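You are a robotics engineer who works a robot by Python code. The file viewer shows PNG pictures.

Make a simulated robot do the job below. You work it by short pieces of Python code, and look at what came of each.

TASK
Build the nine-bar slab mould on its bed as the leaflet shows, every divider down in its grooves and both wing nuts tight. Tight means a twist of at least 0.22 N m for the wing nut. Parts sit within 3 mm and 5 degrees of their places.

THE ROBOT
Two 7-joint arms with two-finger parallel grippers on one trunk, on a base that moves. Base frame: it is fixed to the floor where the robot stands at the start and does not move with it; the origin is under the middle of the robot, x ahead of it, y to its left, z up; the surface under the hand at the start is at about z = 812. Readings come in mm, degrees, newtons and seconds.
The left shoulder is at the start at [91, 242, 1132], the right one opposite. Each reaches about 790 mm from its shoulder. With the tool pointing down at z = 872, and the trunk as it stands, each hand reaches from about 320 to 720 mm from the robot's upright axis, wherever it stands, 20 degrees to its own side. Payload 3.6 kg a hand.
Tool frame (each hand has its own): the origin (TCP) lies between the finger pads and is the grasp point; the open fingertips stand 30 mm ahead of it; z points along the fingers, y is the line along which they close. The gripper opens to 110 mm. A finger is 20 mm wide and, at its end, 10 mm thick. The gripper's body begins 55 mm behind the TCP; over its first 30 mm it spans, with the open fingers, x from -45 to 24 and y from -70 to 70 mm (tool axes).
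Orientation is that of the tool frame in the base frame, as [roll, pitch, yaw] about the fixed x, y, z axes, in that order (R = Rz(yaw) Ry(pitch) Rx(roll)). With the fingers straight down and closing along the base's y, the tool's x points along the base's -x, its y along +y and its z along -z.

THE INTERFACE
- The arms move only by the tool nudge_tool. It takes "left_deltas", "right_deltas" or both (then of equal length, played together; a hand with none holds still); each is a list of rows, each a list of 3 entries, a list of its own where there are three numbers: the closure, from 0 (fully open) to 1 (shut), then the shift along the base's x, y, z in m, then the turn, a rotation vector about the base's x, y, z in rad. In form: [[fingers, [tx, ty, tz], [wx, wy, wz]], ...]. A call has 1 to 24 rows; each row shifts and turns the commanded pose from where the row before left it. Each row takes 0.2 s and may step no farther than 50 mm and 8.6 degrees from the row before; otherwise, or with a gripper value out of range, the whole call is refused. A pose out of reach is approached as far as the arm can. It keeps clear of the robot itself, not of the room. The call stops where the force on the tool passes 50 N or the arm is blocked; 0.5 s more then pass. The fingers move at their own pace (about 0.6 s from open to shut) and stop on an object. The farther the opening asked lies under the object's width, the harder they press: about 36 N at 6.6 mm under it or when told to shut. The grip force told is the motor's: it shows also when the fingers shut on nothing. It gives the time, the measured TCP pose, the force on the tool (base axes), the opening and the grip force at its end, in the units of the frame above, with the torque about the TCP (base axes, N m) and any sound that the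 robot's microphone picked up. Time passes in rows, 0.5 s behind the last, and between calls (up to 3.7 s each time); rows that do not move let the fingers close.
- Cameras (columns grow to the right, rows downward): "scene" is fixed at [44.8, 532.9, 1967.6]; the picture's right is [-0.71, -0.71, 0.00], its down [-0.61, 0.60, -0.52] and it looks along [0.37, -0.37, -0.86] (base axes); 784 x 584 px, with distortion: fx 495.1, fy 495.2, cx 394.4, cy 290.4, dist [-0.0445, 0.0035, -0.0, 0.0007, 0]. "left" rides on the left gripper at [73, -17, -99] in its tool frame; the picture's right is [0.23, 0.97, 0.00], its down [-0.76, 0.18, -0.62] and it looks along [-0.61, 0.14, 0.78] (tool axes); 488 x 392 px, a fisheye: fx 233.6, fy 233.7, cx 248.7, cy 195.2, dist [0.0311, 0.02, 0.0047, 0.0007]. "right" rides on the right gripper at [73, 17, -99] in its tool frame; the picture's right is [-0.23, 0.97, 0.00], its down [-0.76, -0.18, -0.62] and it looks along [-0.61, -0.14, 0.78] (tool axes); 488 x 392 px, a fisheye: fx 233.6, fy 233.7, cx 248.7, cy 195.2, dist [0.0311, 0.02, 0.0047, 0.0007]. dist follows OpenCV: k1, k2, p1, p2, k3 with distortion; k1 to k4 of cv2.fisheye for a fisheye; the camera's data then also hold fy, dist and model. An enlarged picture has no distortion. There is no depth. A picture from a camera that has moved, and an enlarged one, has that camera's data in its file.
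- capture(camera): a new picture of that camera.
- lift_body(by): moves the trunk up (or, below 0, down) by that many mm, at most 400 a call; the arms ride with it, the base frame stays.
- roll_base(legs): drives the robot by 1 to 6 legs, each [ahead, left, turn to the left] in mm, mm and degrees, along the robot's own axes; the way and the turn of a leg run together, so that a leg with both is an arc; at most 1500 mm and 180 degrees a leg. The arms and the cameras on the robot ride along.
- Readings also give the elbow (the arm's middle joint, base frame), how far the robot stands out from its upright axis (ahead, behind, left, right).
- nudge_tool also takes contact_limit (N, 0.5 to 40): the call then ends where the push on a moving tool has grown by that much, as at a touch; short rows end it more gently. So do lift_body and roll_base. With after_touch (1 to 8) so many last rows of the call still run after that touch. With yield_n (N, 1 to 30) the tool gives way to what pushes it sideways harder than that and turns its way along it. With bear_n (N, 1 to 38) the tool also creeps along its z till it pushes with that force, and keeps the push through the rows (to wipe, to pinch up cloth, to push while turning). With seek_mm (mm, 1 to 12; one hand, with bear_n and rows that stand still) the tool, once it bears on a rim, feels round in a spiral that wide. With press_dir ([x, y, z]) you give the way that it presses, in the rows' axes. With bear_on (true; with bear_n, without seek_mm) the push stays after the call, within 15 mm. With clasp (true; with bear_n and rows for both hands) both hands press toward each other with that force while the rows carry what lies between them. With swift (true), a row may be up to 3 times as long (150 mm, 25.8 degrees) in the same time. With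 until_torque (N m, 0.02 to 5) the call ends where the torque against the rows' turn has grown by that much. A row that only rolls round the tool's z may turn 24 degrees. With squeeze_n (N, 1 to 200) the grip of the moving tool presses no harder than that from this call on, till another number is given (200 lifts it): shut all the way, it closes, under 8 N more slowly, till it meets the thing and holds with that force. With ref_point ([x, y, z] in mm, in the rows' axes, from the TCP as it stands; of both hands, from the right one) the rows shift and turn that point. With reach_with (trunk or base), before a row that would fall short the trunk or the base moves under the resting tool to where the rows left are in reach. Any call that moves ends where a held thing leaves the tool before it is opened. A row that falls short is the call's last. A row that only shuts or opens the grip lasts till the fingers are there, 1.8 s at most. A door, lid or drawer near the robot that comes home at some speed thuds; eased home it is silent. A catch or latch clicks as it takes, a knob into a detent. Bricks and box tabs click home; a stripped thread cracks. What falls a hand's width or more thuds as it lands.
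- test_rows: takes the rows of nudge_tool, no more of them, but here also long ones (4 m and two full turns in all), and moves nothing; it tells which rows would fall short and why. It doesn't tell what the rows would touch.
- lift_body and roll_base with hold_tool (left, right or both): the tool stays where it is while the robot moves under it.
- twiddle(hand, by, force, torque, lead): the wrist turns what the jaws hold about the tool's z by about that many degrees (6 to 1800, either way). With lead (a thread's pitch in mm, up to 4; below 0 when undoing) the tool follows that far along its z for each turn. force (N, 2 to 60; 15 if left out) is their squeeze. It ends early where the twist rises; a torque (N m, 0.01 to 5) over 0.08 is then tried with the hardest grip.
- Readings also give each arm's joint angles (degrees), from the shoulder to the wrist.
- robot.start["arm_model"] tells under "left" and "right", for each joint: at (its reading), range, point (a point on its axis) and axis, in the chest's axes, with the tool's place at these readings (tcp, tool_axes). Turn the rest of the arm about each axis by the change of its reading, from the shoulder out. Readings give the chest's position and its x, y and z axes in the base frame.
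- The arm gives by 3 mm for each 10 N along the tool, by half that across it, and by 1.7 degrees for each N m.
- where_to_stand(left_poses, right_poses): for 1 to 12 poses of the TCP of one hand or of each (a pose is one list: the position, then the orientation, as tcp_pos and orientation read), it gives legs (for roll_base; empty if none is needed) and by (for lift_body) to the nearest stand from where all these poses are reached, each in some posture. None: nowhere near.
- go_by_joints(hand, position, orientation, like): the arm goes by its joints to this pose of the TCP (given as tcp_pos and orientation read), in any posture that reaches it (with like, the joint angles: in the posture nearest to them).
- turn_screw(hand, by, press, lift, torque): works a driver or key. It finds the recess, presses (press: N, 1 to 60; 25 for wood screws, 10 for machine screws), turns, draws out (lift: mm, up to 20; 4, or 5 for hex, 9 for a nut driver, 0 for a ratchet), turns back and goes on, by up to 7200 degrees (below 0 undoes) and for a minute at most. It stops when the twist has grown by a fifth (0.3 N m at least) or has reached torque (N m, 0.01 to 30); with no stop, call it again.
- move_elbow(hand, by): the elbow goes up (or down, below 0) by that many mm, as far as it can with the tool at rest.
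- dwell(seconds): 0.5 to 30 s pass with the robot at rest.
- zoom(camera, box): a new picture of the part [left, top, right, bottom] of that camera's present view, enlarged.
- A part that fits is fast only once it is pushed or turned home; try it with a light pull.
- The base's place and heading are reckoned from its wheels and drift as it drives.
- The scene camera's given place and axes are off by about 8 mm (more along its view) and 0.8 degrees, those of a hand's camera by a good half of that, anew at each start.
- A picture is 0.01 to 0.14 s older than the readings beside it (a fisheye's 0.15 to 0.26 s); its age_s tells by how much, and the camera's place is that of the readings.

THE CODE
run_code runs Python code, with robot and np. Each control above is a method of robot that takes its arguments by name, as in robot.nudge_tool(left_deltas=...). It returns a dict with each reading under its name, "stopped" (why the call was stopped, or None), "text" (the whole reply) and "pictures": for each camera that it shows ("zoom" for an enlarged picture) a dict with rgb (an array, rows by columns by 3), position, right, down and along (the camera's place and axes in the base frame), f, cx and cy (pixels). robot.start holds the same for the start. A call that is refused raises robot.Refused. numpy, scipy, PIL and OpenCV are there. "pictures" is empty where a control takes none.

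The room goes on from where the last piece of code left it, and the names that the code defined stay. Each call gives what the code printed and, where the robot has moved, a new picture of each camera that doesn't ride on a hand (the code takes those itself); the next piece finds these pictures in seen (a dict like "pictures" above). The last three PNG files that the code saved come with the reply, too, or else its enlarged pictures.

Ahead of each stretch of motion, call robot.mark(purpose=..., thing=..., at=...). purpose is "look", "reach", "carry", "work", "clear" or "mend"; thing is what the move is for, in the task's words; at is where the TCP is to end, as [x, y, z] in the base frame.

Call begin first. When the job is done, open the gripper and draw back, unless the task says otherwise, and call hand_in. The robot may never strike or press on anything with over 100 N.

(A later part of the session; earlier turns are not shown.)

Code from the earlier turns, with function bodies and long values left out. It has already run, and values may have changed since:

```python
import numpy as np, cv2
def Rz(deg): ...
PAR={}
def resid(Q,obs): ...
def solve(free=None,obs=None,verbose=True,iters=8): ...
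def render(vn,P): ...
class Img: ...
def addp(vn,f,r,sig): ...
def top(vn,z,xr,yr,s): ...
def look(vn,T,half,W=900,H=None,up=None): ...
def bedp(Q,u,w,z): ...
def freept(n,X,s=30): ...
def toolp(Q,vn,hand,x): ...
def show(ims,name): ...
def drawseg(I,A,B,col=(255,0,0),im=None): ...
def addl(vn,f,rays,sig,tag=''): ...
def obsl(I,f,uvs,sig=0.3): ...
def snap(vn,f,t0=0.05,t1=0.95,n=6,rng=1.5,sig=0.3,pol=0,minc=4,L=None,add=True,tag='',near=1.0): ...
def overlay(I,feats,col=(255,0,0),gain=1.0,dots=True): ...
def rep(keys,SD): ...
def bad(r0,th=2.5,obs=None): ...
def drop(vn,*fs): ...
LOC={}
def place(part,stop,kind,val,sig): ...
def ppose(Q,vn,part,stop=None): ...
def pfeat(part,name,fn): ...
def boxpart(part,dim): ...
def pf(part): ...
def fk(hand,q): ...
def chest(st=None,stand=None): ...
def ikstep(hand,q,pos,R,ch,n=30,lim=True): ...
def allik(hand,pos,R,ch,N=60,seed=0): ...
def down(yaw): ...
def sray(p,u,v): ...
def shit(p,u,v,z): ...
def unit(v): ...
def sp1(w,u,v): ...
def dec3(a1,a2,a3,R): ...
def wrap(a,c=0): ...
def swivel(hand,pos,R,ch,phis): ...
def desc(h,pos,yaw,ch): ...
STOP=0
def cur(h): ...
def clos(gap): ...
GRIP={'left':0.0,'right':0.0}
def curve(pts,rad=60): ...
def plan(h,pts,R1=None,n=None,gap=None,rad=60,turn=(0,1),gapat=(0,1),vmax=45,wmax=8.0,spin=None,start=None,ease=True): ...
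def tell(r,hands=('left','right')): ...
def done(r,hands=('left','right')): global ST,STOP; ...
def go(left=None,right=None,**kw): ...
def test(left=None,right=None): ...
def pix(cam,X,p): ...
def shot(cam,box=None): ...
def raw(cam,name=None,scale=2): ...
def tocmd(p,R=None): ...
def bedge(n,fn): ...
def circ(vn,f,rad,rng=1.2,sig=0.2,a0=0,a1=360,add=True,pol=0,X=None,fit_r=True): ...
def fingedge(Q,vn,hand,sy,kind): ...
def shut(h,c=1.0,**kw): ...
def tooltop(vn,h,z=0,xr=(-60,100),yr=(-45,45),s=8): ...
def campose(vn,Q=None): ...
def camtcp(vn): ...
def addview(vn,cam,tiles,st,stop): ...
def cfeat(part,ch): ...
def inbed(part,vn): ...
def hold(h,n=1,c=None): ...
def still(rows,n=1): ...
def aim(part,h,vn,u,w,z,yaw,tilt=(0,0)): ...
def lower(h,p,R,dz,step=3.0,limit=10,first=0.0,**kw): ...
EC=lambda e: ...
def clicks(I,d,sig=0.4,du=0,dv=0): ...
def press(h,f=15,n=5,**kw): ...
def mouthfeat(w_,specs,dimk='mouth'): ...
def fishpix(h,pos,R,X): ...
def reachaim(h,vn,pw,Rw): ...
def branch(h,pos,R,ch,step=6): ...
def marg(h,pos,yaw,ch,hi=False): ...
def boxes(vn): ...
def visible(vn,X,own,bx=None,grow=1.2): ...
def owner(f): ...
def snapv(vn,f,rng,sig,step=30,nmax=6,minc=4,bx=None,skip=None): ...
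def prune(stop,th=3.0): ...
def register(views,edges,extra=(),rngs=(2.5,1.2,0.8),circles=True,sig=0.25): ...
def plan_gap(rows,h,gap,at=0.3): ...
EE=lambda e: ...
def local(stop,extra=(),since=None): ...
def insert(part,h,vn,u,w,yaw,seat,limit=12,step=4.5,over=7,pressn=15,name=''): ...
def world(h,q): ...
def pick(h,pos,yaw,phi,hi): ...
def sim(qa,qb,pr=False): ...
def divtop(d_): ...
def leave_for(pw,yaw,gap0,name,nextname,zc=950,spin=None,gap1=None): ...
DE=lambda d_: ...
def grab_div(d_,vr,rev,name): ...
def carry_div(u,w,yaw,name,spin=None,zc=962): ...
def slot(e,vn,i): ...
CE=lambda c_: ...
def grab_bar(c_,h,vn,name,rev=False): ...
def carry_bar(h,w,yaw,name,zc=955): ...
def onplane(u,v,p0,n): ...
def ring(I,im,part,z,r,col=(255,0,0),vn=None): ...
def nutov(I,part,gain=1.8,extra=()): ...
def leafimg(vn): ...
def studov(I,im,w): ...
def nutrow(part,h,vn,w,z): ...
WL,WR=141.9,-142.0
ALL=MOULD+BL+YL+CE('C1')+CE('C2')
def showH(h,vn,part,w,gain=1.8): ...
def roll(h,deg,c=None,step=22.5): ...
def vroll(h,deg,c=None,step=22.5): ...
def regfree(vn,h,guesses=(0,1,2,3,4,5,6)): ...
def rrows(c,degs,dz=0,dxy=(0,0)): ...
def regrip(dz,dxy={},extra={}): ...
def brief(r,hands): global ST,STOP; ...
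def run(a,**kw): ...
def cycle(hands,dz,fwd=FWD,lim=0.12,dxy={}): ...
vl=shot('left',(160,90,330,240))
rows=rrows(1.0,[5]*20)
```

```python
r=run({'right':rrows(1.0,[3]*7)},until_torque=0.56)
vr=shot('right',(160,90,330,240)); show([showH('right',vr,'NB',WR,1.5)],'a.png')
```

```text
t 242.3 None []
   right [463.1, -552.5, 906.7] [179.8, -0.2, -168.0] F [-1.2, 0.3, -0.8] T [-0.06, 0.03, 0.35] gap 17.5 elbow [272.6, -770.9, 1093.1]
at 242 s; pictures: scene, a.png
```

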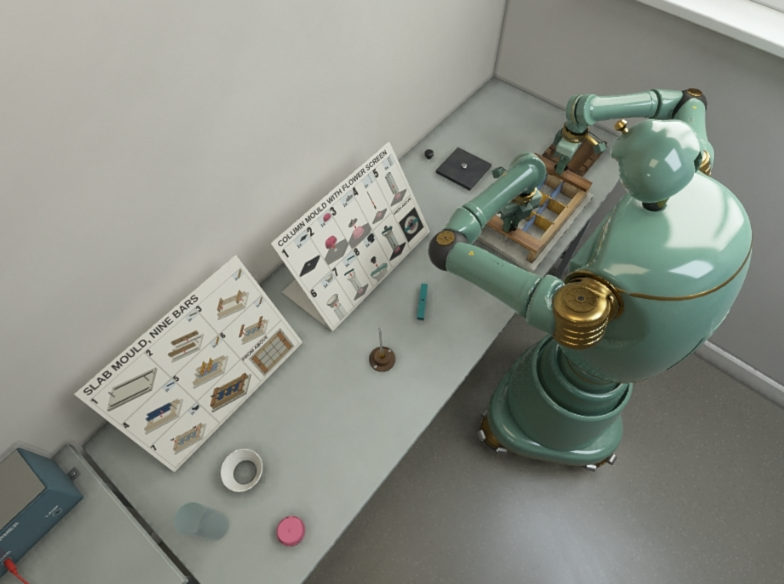

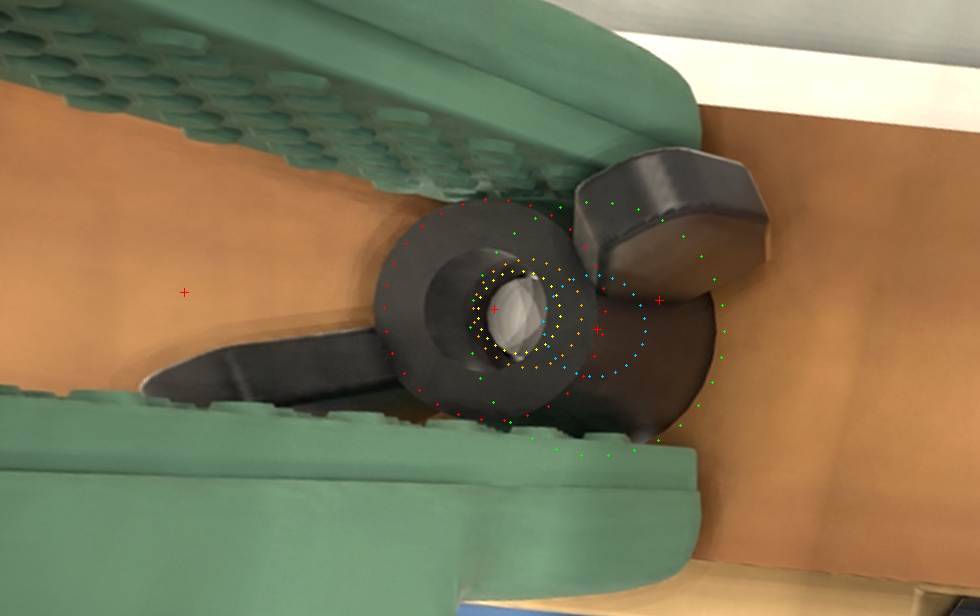

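```python
pl,Rl=cur('left'); pr,Rr_=cur('right')
g=dict(GRIP); GRIP['left']=GRIP['right']=clos(53)
L=plan('left',[pl+[0,0,70],pl+[-10,45,150]],rad=40,vmax=35); Rr=plan('right',[pr+[0,0,70],pr+[0,-15,150]],rad=40,vmax=35,n=len(L))
L=hold('left',1)+plan_gap(L,'left',110,0.45); Rr=hold('right',1)+plan_gap(Rr,'right',110,0.45)
for x in L+Rr: x[0]=float(min(1,max(0,x[0])))
L=still(L,3); Rr=still(Rr,3); GRIP.update(g)
if test(left=L,right=Rr):
    robot.mark(purpose='clear',thing='both wing nuts',at=(pl+[-10,45,150]).round(1).tolist())
    r=go(left=L,right=Rr)
    vl,vr=shot('left'),shot('right')
    regfree(vl,'left',(0,)); regfree(vr,'right',(0,))
    def bedtop(vn,z,ur,wr,s):
        Rb=Rz(PAR['bed'][3]); return Img(vn,bedp(PAR,ur[1],wr[1],z),-Rb[:,1]/s,-Rb[:,0]/s,int((wr[1]-wr[0])*s),int((ur[1]-ur[0])*s))
    Il=bedtop(vl,45,(-125,125),(-190,190),4); Ir=bedtop(vr,45,(-125,125),(-190,190),4)
    show([Il.rgb],'a.png'); show([Ir.rgb],'b.png')
```

```text
test: every row is in reach
t 245.6 stopped: None
  left [421.2, -224.2, 1059.5] [-179.6, 0.3, -21.9] F [-0.1, -0.2, 0.3] T [-0.01, -0.05, -0.01] gap 109.8 grip 0.1 
     q [109.9, 12.3, -77.9, 109.5, 147.3, -125.3, -63.1] elbow [415.6, 55.8, 1191.7]
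  right [461.9, -567.1, 1056.5] [179.9, -0.1, -168.7] F [-0.1, 0.8, -0.3] T [-0.01, 0.01, 0.02] gap 110.1 grip 0.1 
     q [98.4, 74.7, -64.5, 123.2, 157.2, -141.0, 98.3] elbow [281.8, -770.9, 1148.5]
  * left_mean force [0.09, -0.05, 0.21]
  * right_mean force [0.12, -0.07, 0.07]
  * left joints allow a turn about the tool's z of [130.0, -290.0]
  * right joints allow a turn about the tool's z of [80.0, -280.0]
  chest [115.3, -248.0, 1141.3] base [45.8, -251.1, 4.7]
registered ['l94'] points 129 dropped 0 rms 0.98
(52, 0) [ 1.93 -1.23 -1.07 -0.08  0.38 -0.09]
registered ['r94'] points 254 dropped 0 rms 0.94
(48, 0) [ 2.15  0.67  0.37 -0.07  0.21  0.04]
at 246 s; pictures: scene, a.png, b.png
```

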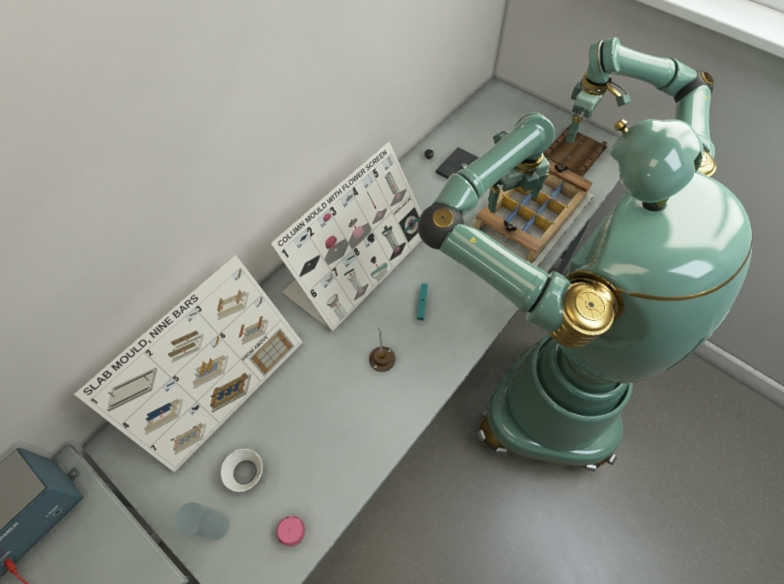

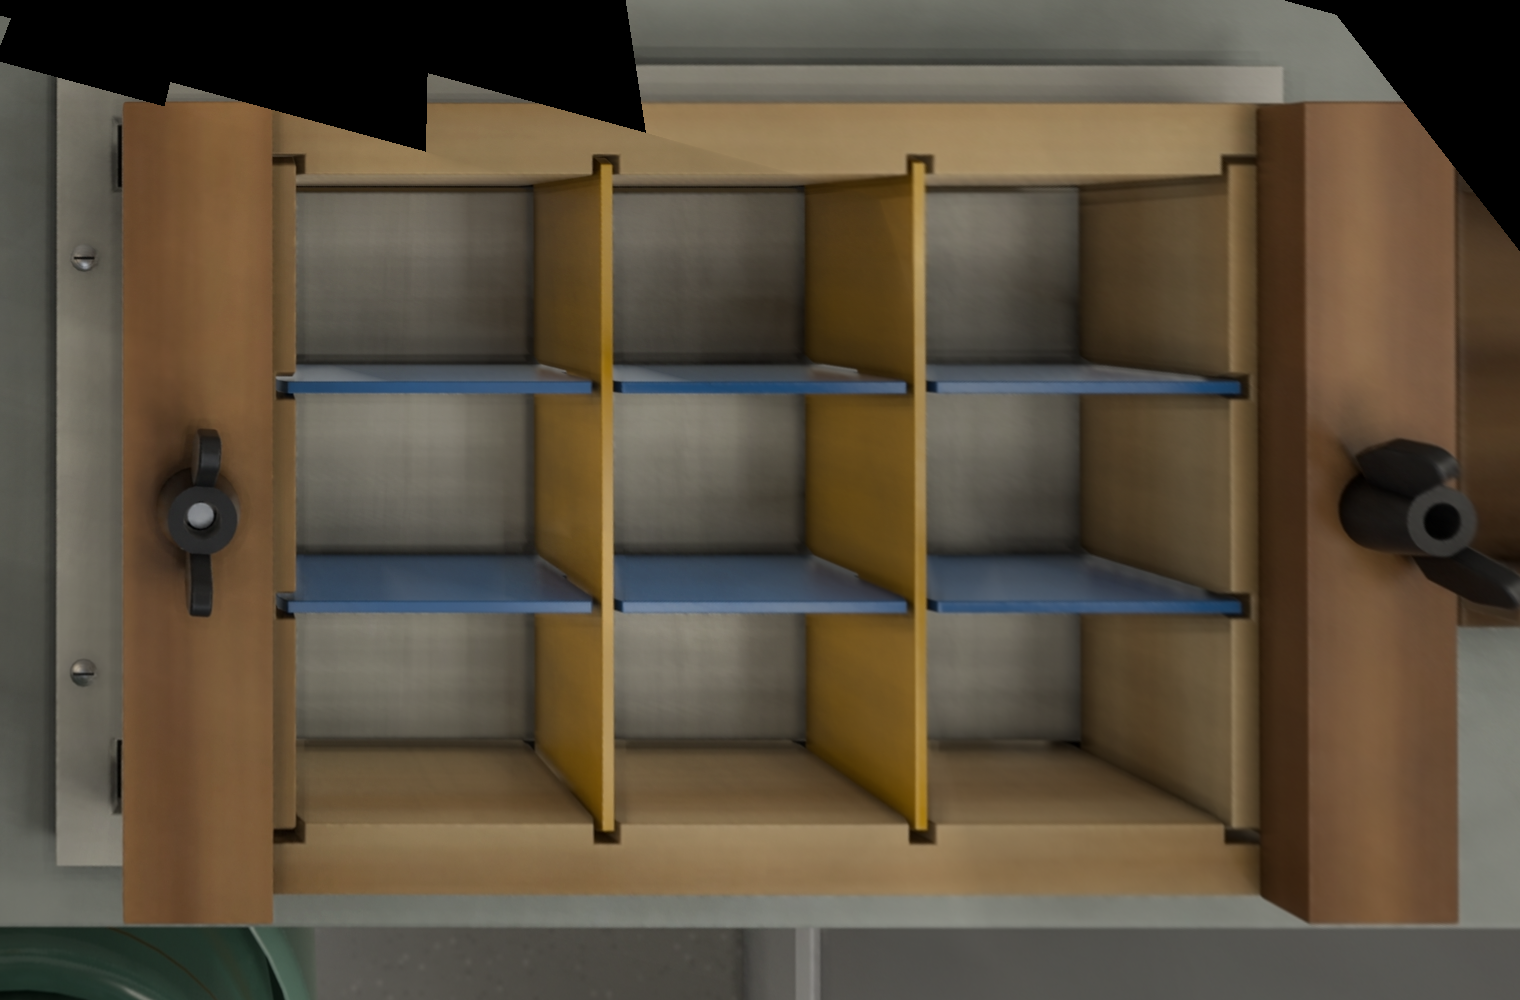

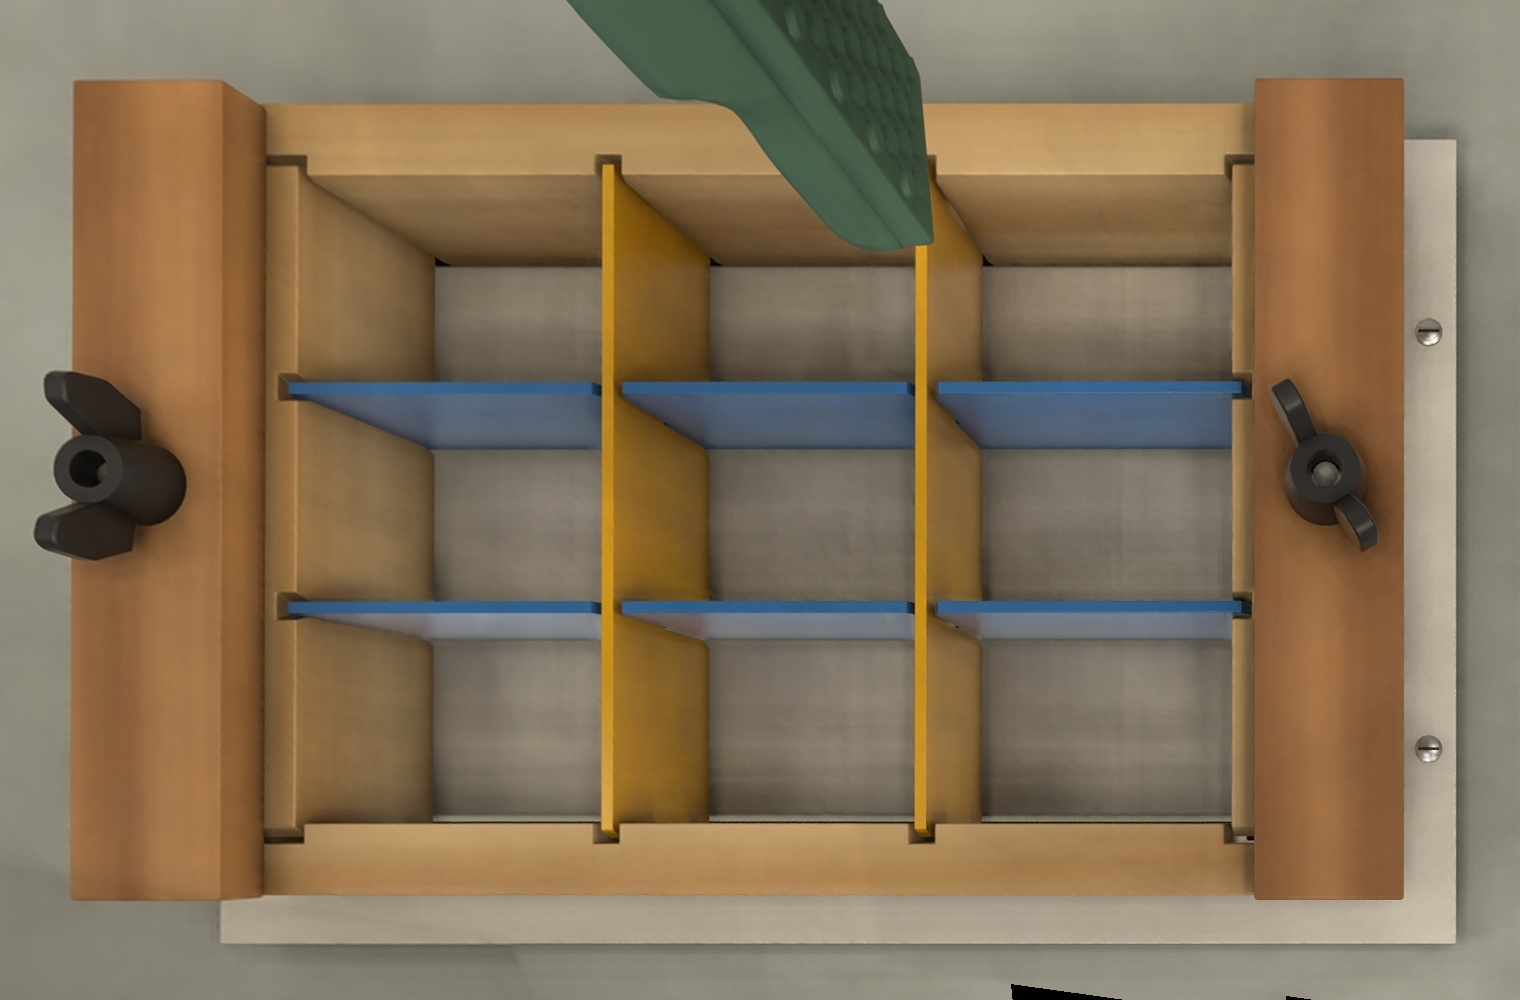

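```python
for c_ in('C1','C2'):
    q=PAR[LOC[c_][-1][2]].copy(); place(c_,STOP,'bed',q,[2,2,2,1,1,2])
ks=['C1@%d'%STOP,'C2@%d'%STOP]
SD=register([vl,vr],ALL,ks,rngs=(1.5,1.0,0.8)); rep(ks,SD)
def tri(a,b):
    M=np.zeros((3,3)); v=np.zeros(3)
    for I,uv in(a,b):
        c,R=campose(I.vn); d=R@I.rayc(*uv); P=np.eye(3)-np.outer(d,d); M+=P; v+=P@c
    X=np.linalg.solve(M,v); return (Rz(-PAR['bed'][3])@(X-PAR['bed'][:3])).round(1)
print('left nut hub top',tri((Il,(201,518)),(Ir,(88,468))),'right nut hub top',tri((Il,(1442,521)),(Ir,(1326,468))))
print('crossings',[tri((Il,a),(Ir,b)) for a,b in(((606.5,387),(608,388)),((607.5,606),(608,607)),((919.5,387),(921,388)),((920.5,606),(921,607)))])
print('blue ends',[tri((Il,a),(Ir,b)) for a,b in(((1241,386),(1242,387)),((1242,606),(1242,607)),((287,387),(289,388)),((288,606),(288,607)))])
s0=robot.start['pictures']['scene']['rgb']; s1=robot.capture(camera='scene')['pictures']['scene']['rgb']
show([s0,s1],'a.png')
z=robot.zoom(camera='scene',box=[170,100,640,570])['pictures']['zoom']['rgb']; show([z],'b.png')
```

```text
registered ['l94', 'r94'] points 255 dropped 0 rms 0.83
C1@94 [ -0.58 141.83  56.88  -0.38  -0.29 180.03] +- [0.16 0.09 0.16 0.34 0.12 0.07]
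C2@94 [  -0.17 -142.52   56.6     0.06   -0.3  -180.  ] +- [0.17 0.09 0.17 0.35 0.13 0.07]
left nut hub top [  1.  142.2  69.6] right nut hub top [   0.7 -142.1   69.6]
crossings [array([28.2, 38.3, 44.6]), array([-26.6,  38.2,  44.8]), array([ 28.2, -40.1,  44.6]), array([-26.6, -40.2,  44.8])]
blue ends [array([  28.4, -120.5,   44.7]), array([ -26.6, -120.6,   44.9]), array([ 28.2, 118.3,  44.6]), array([-26.6, 118.2,  45. ])]
at 246 s; pictures: a.png, b.png
```

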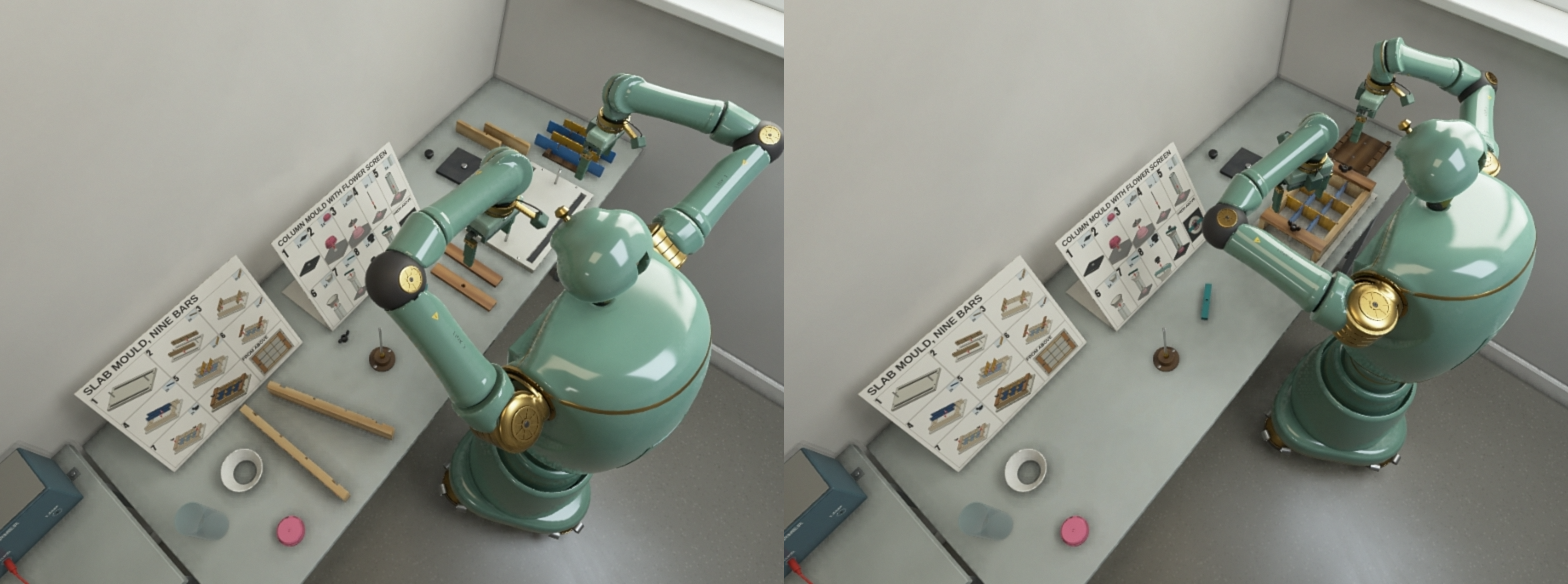

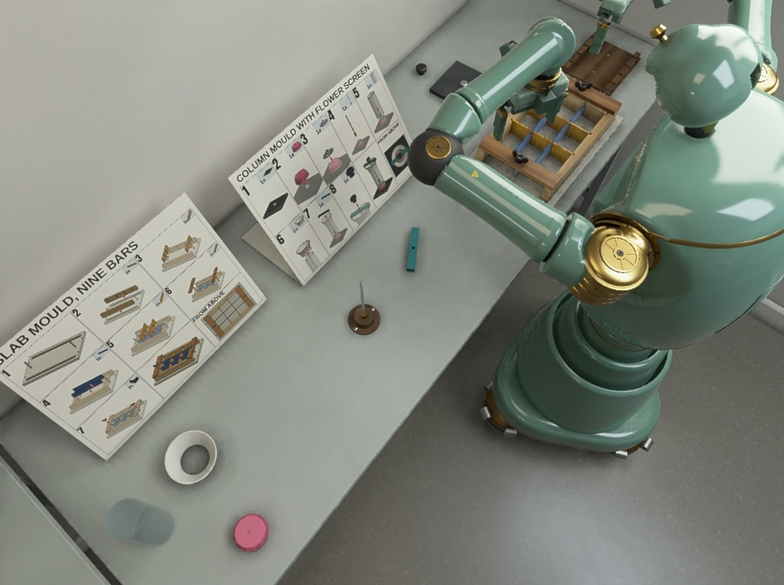

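Request:
hand_in()

```text
Handed in.
```

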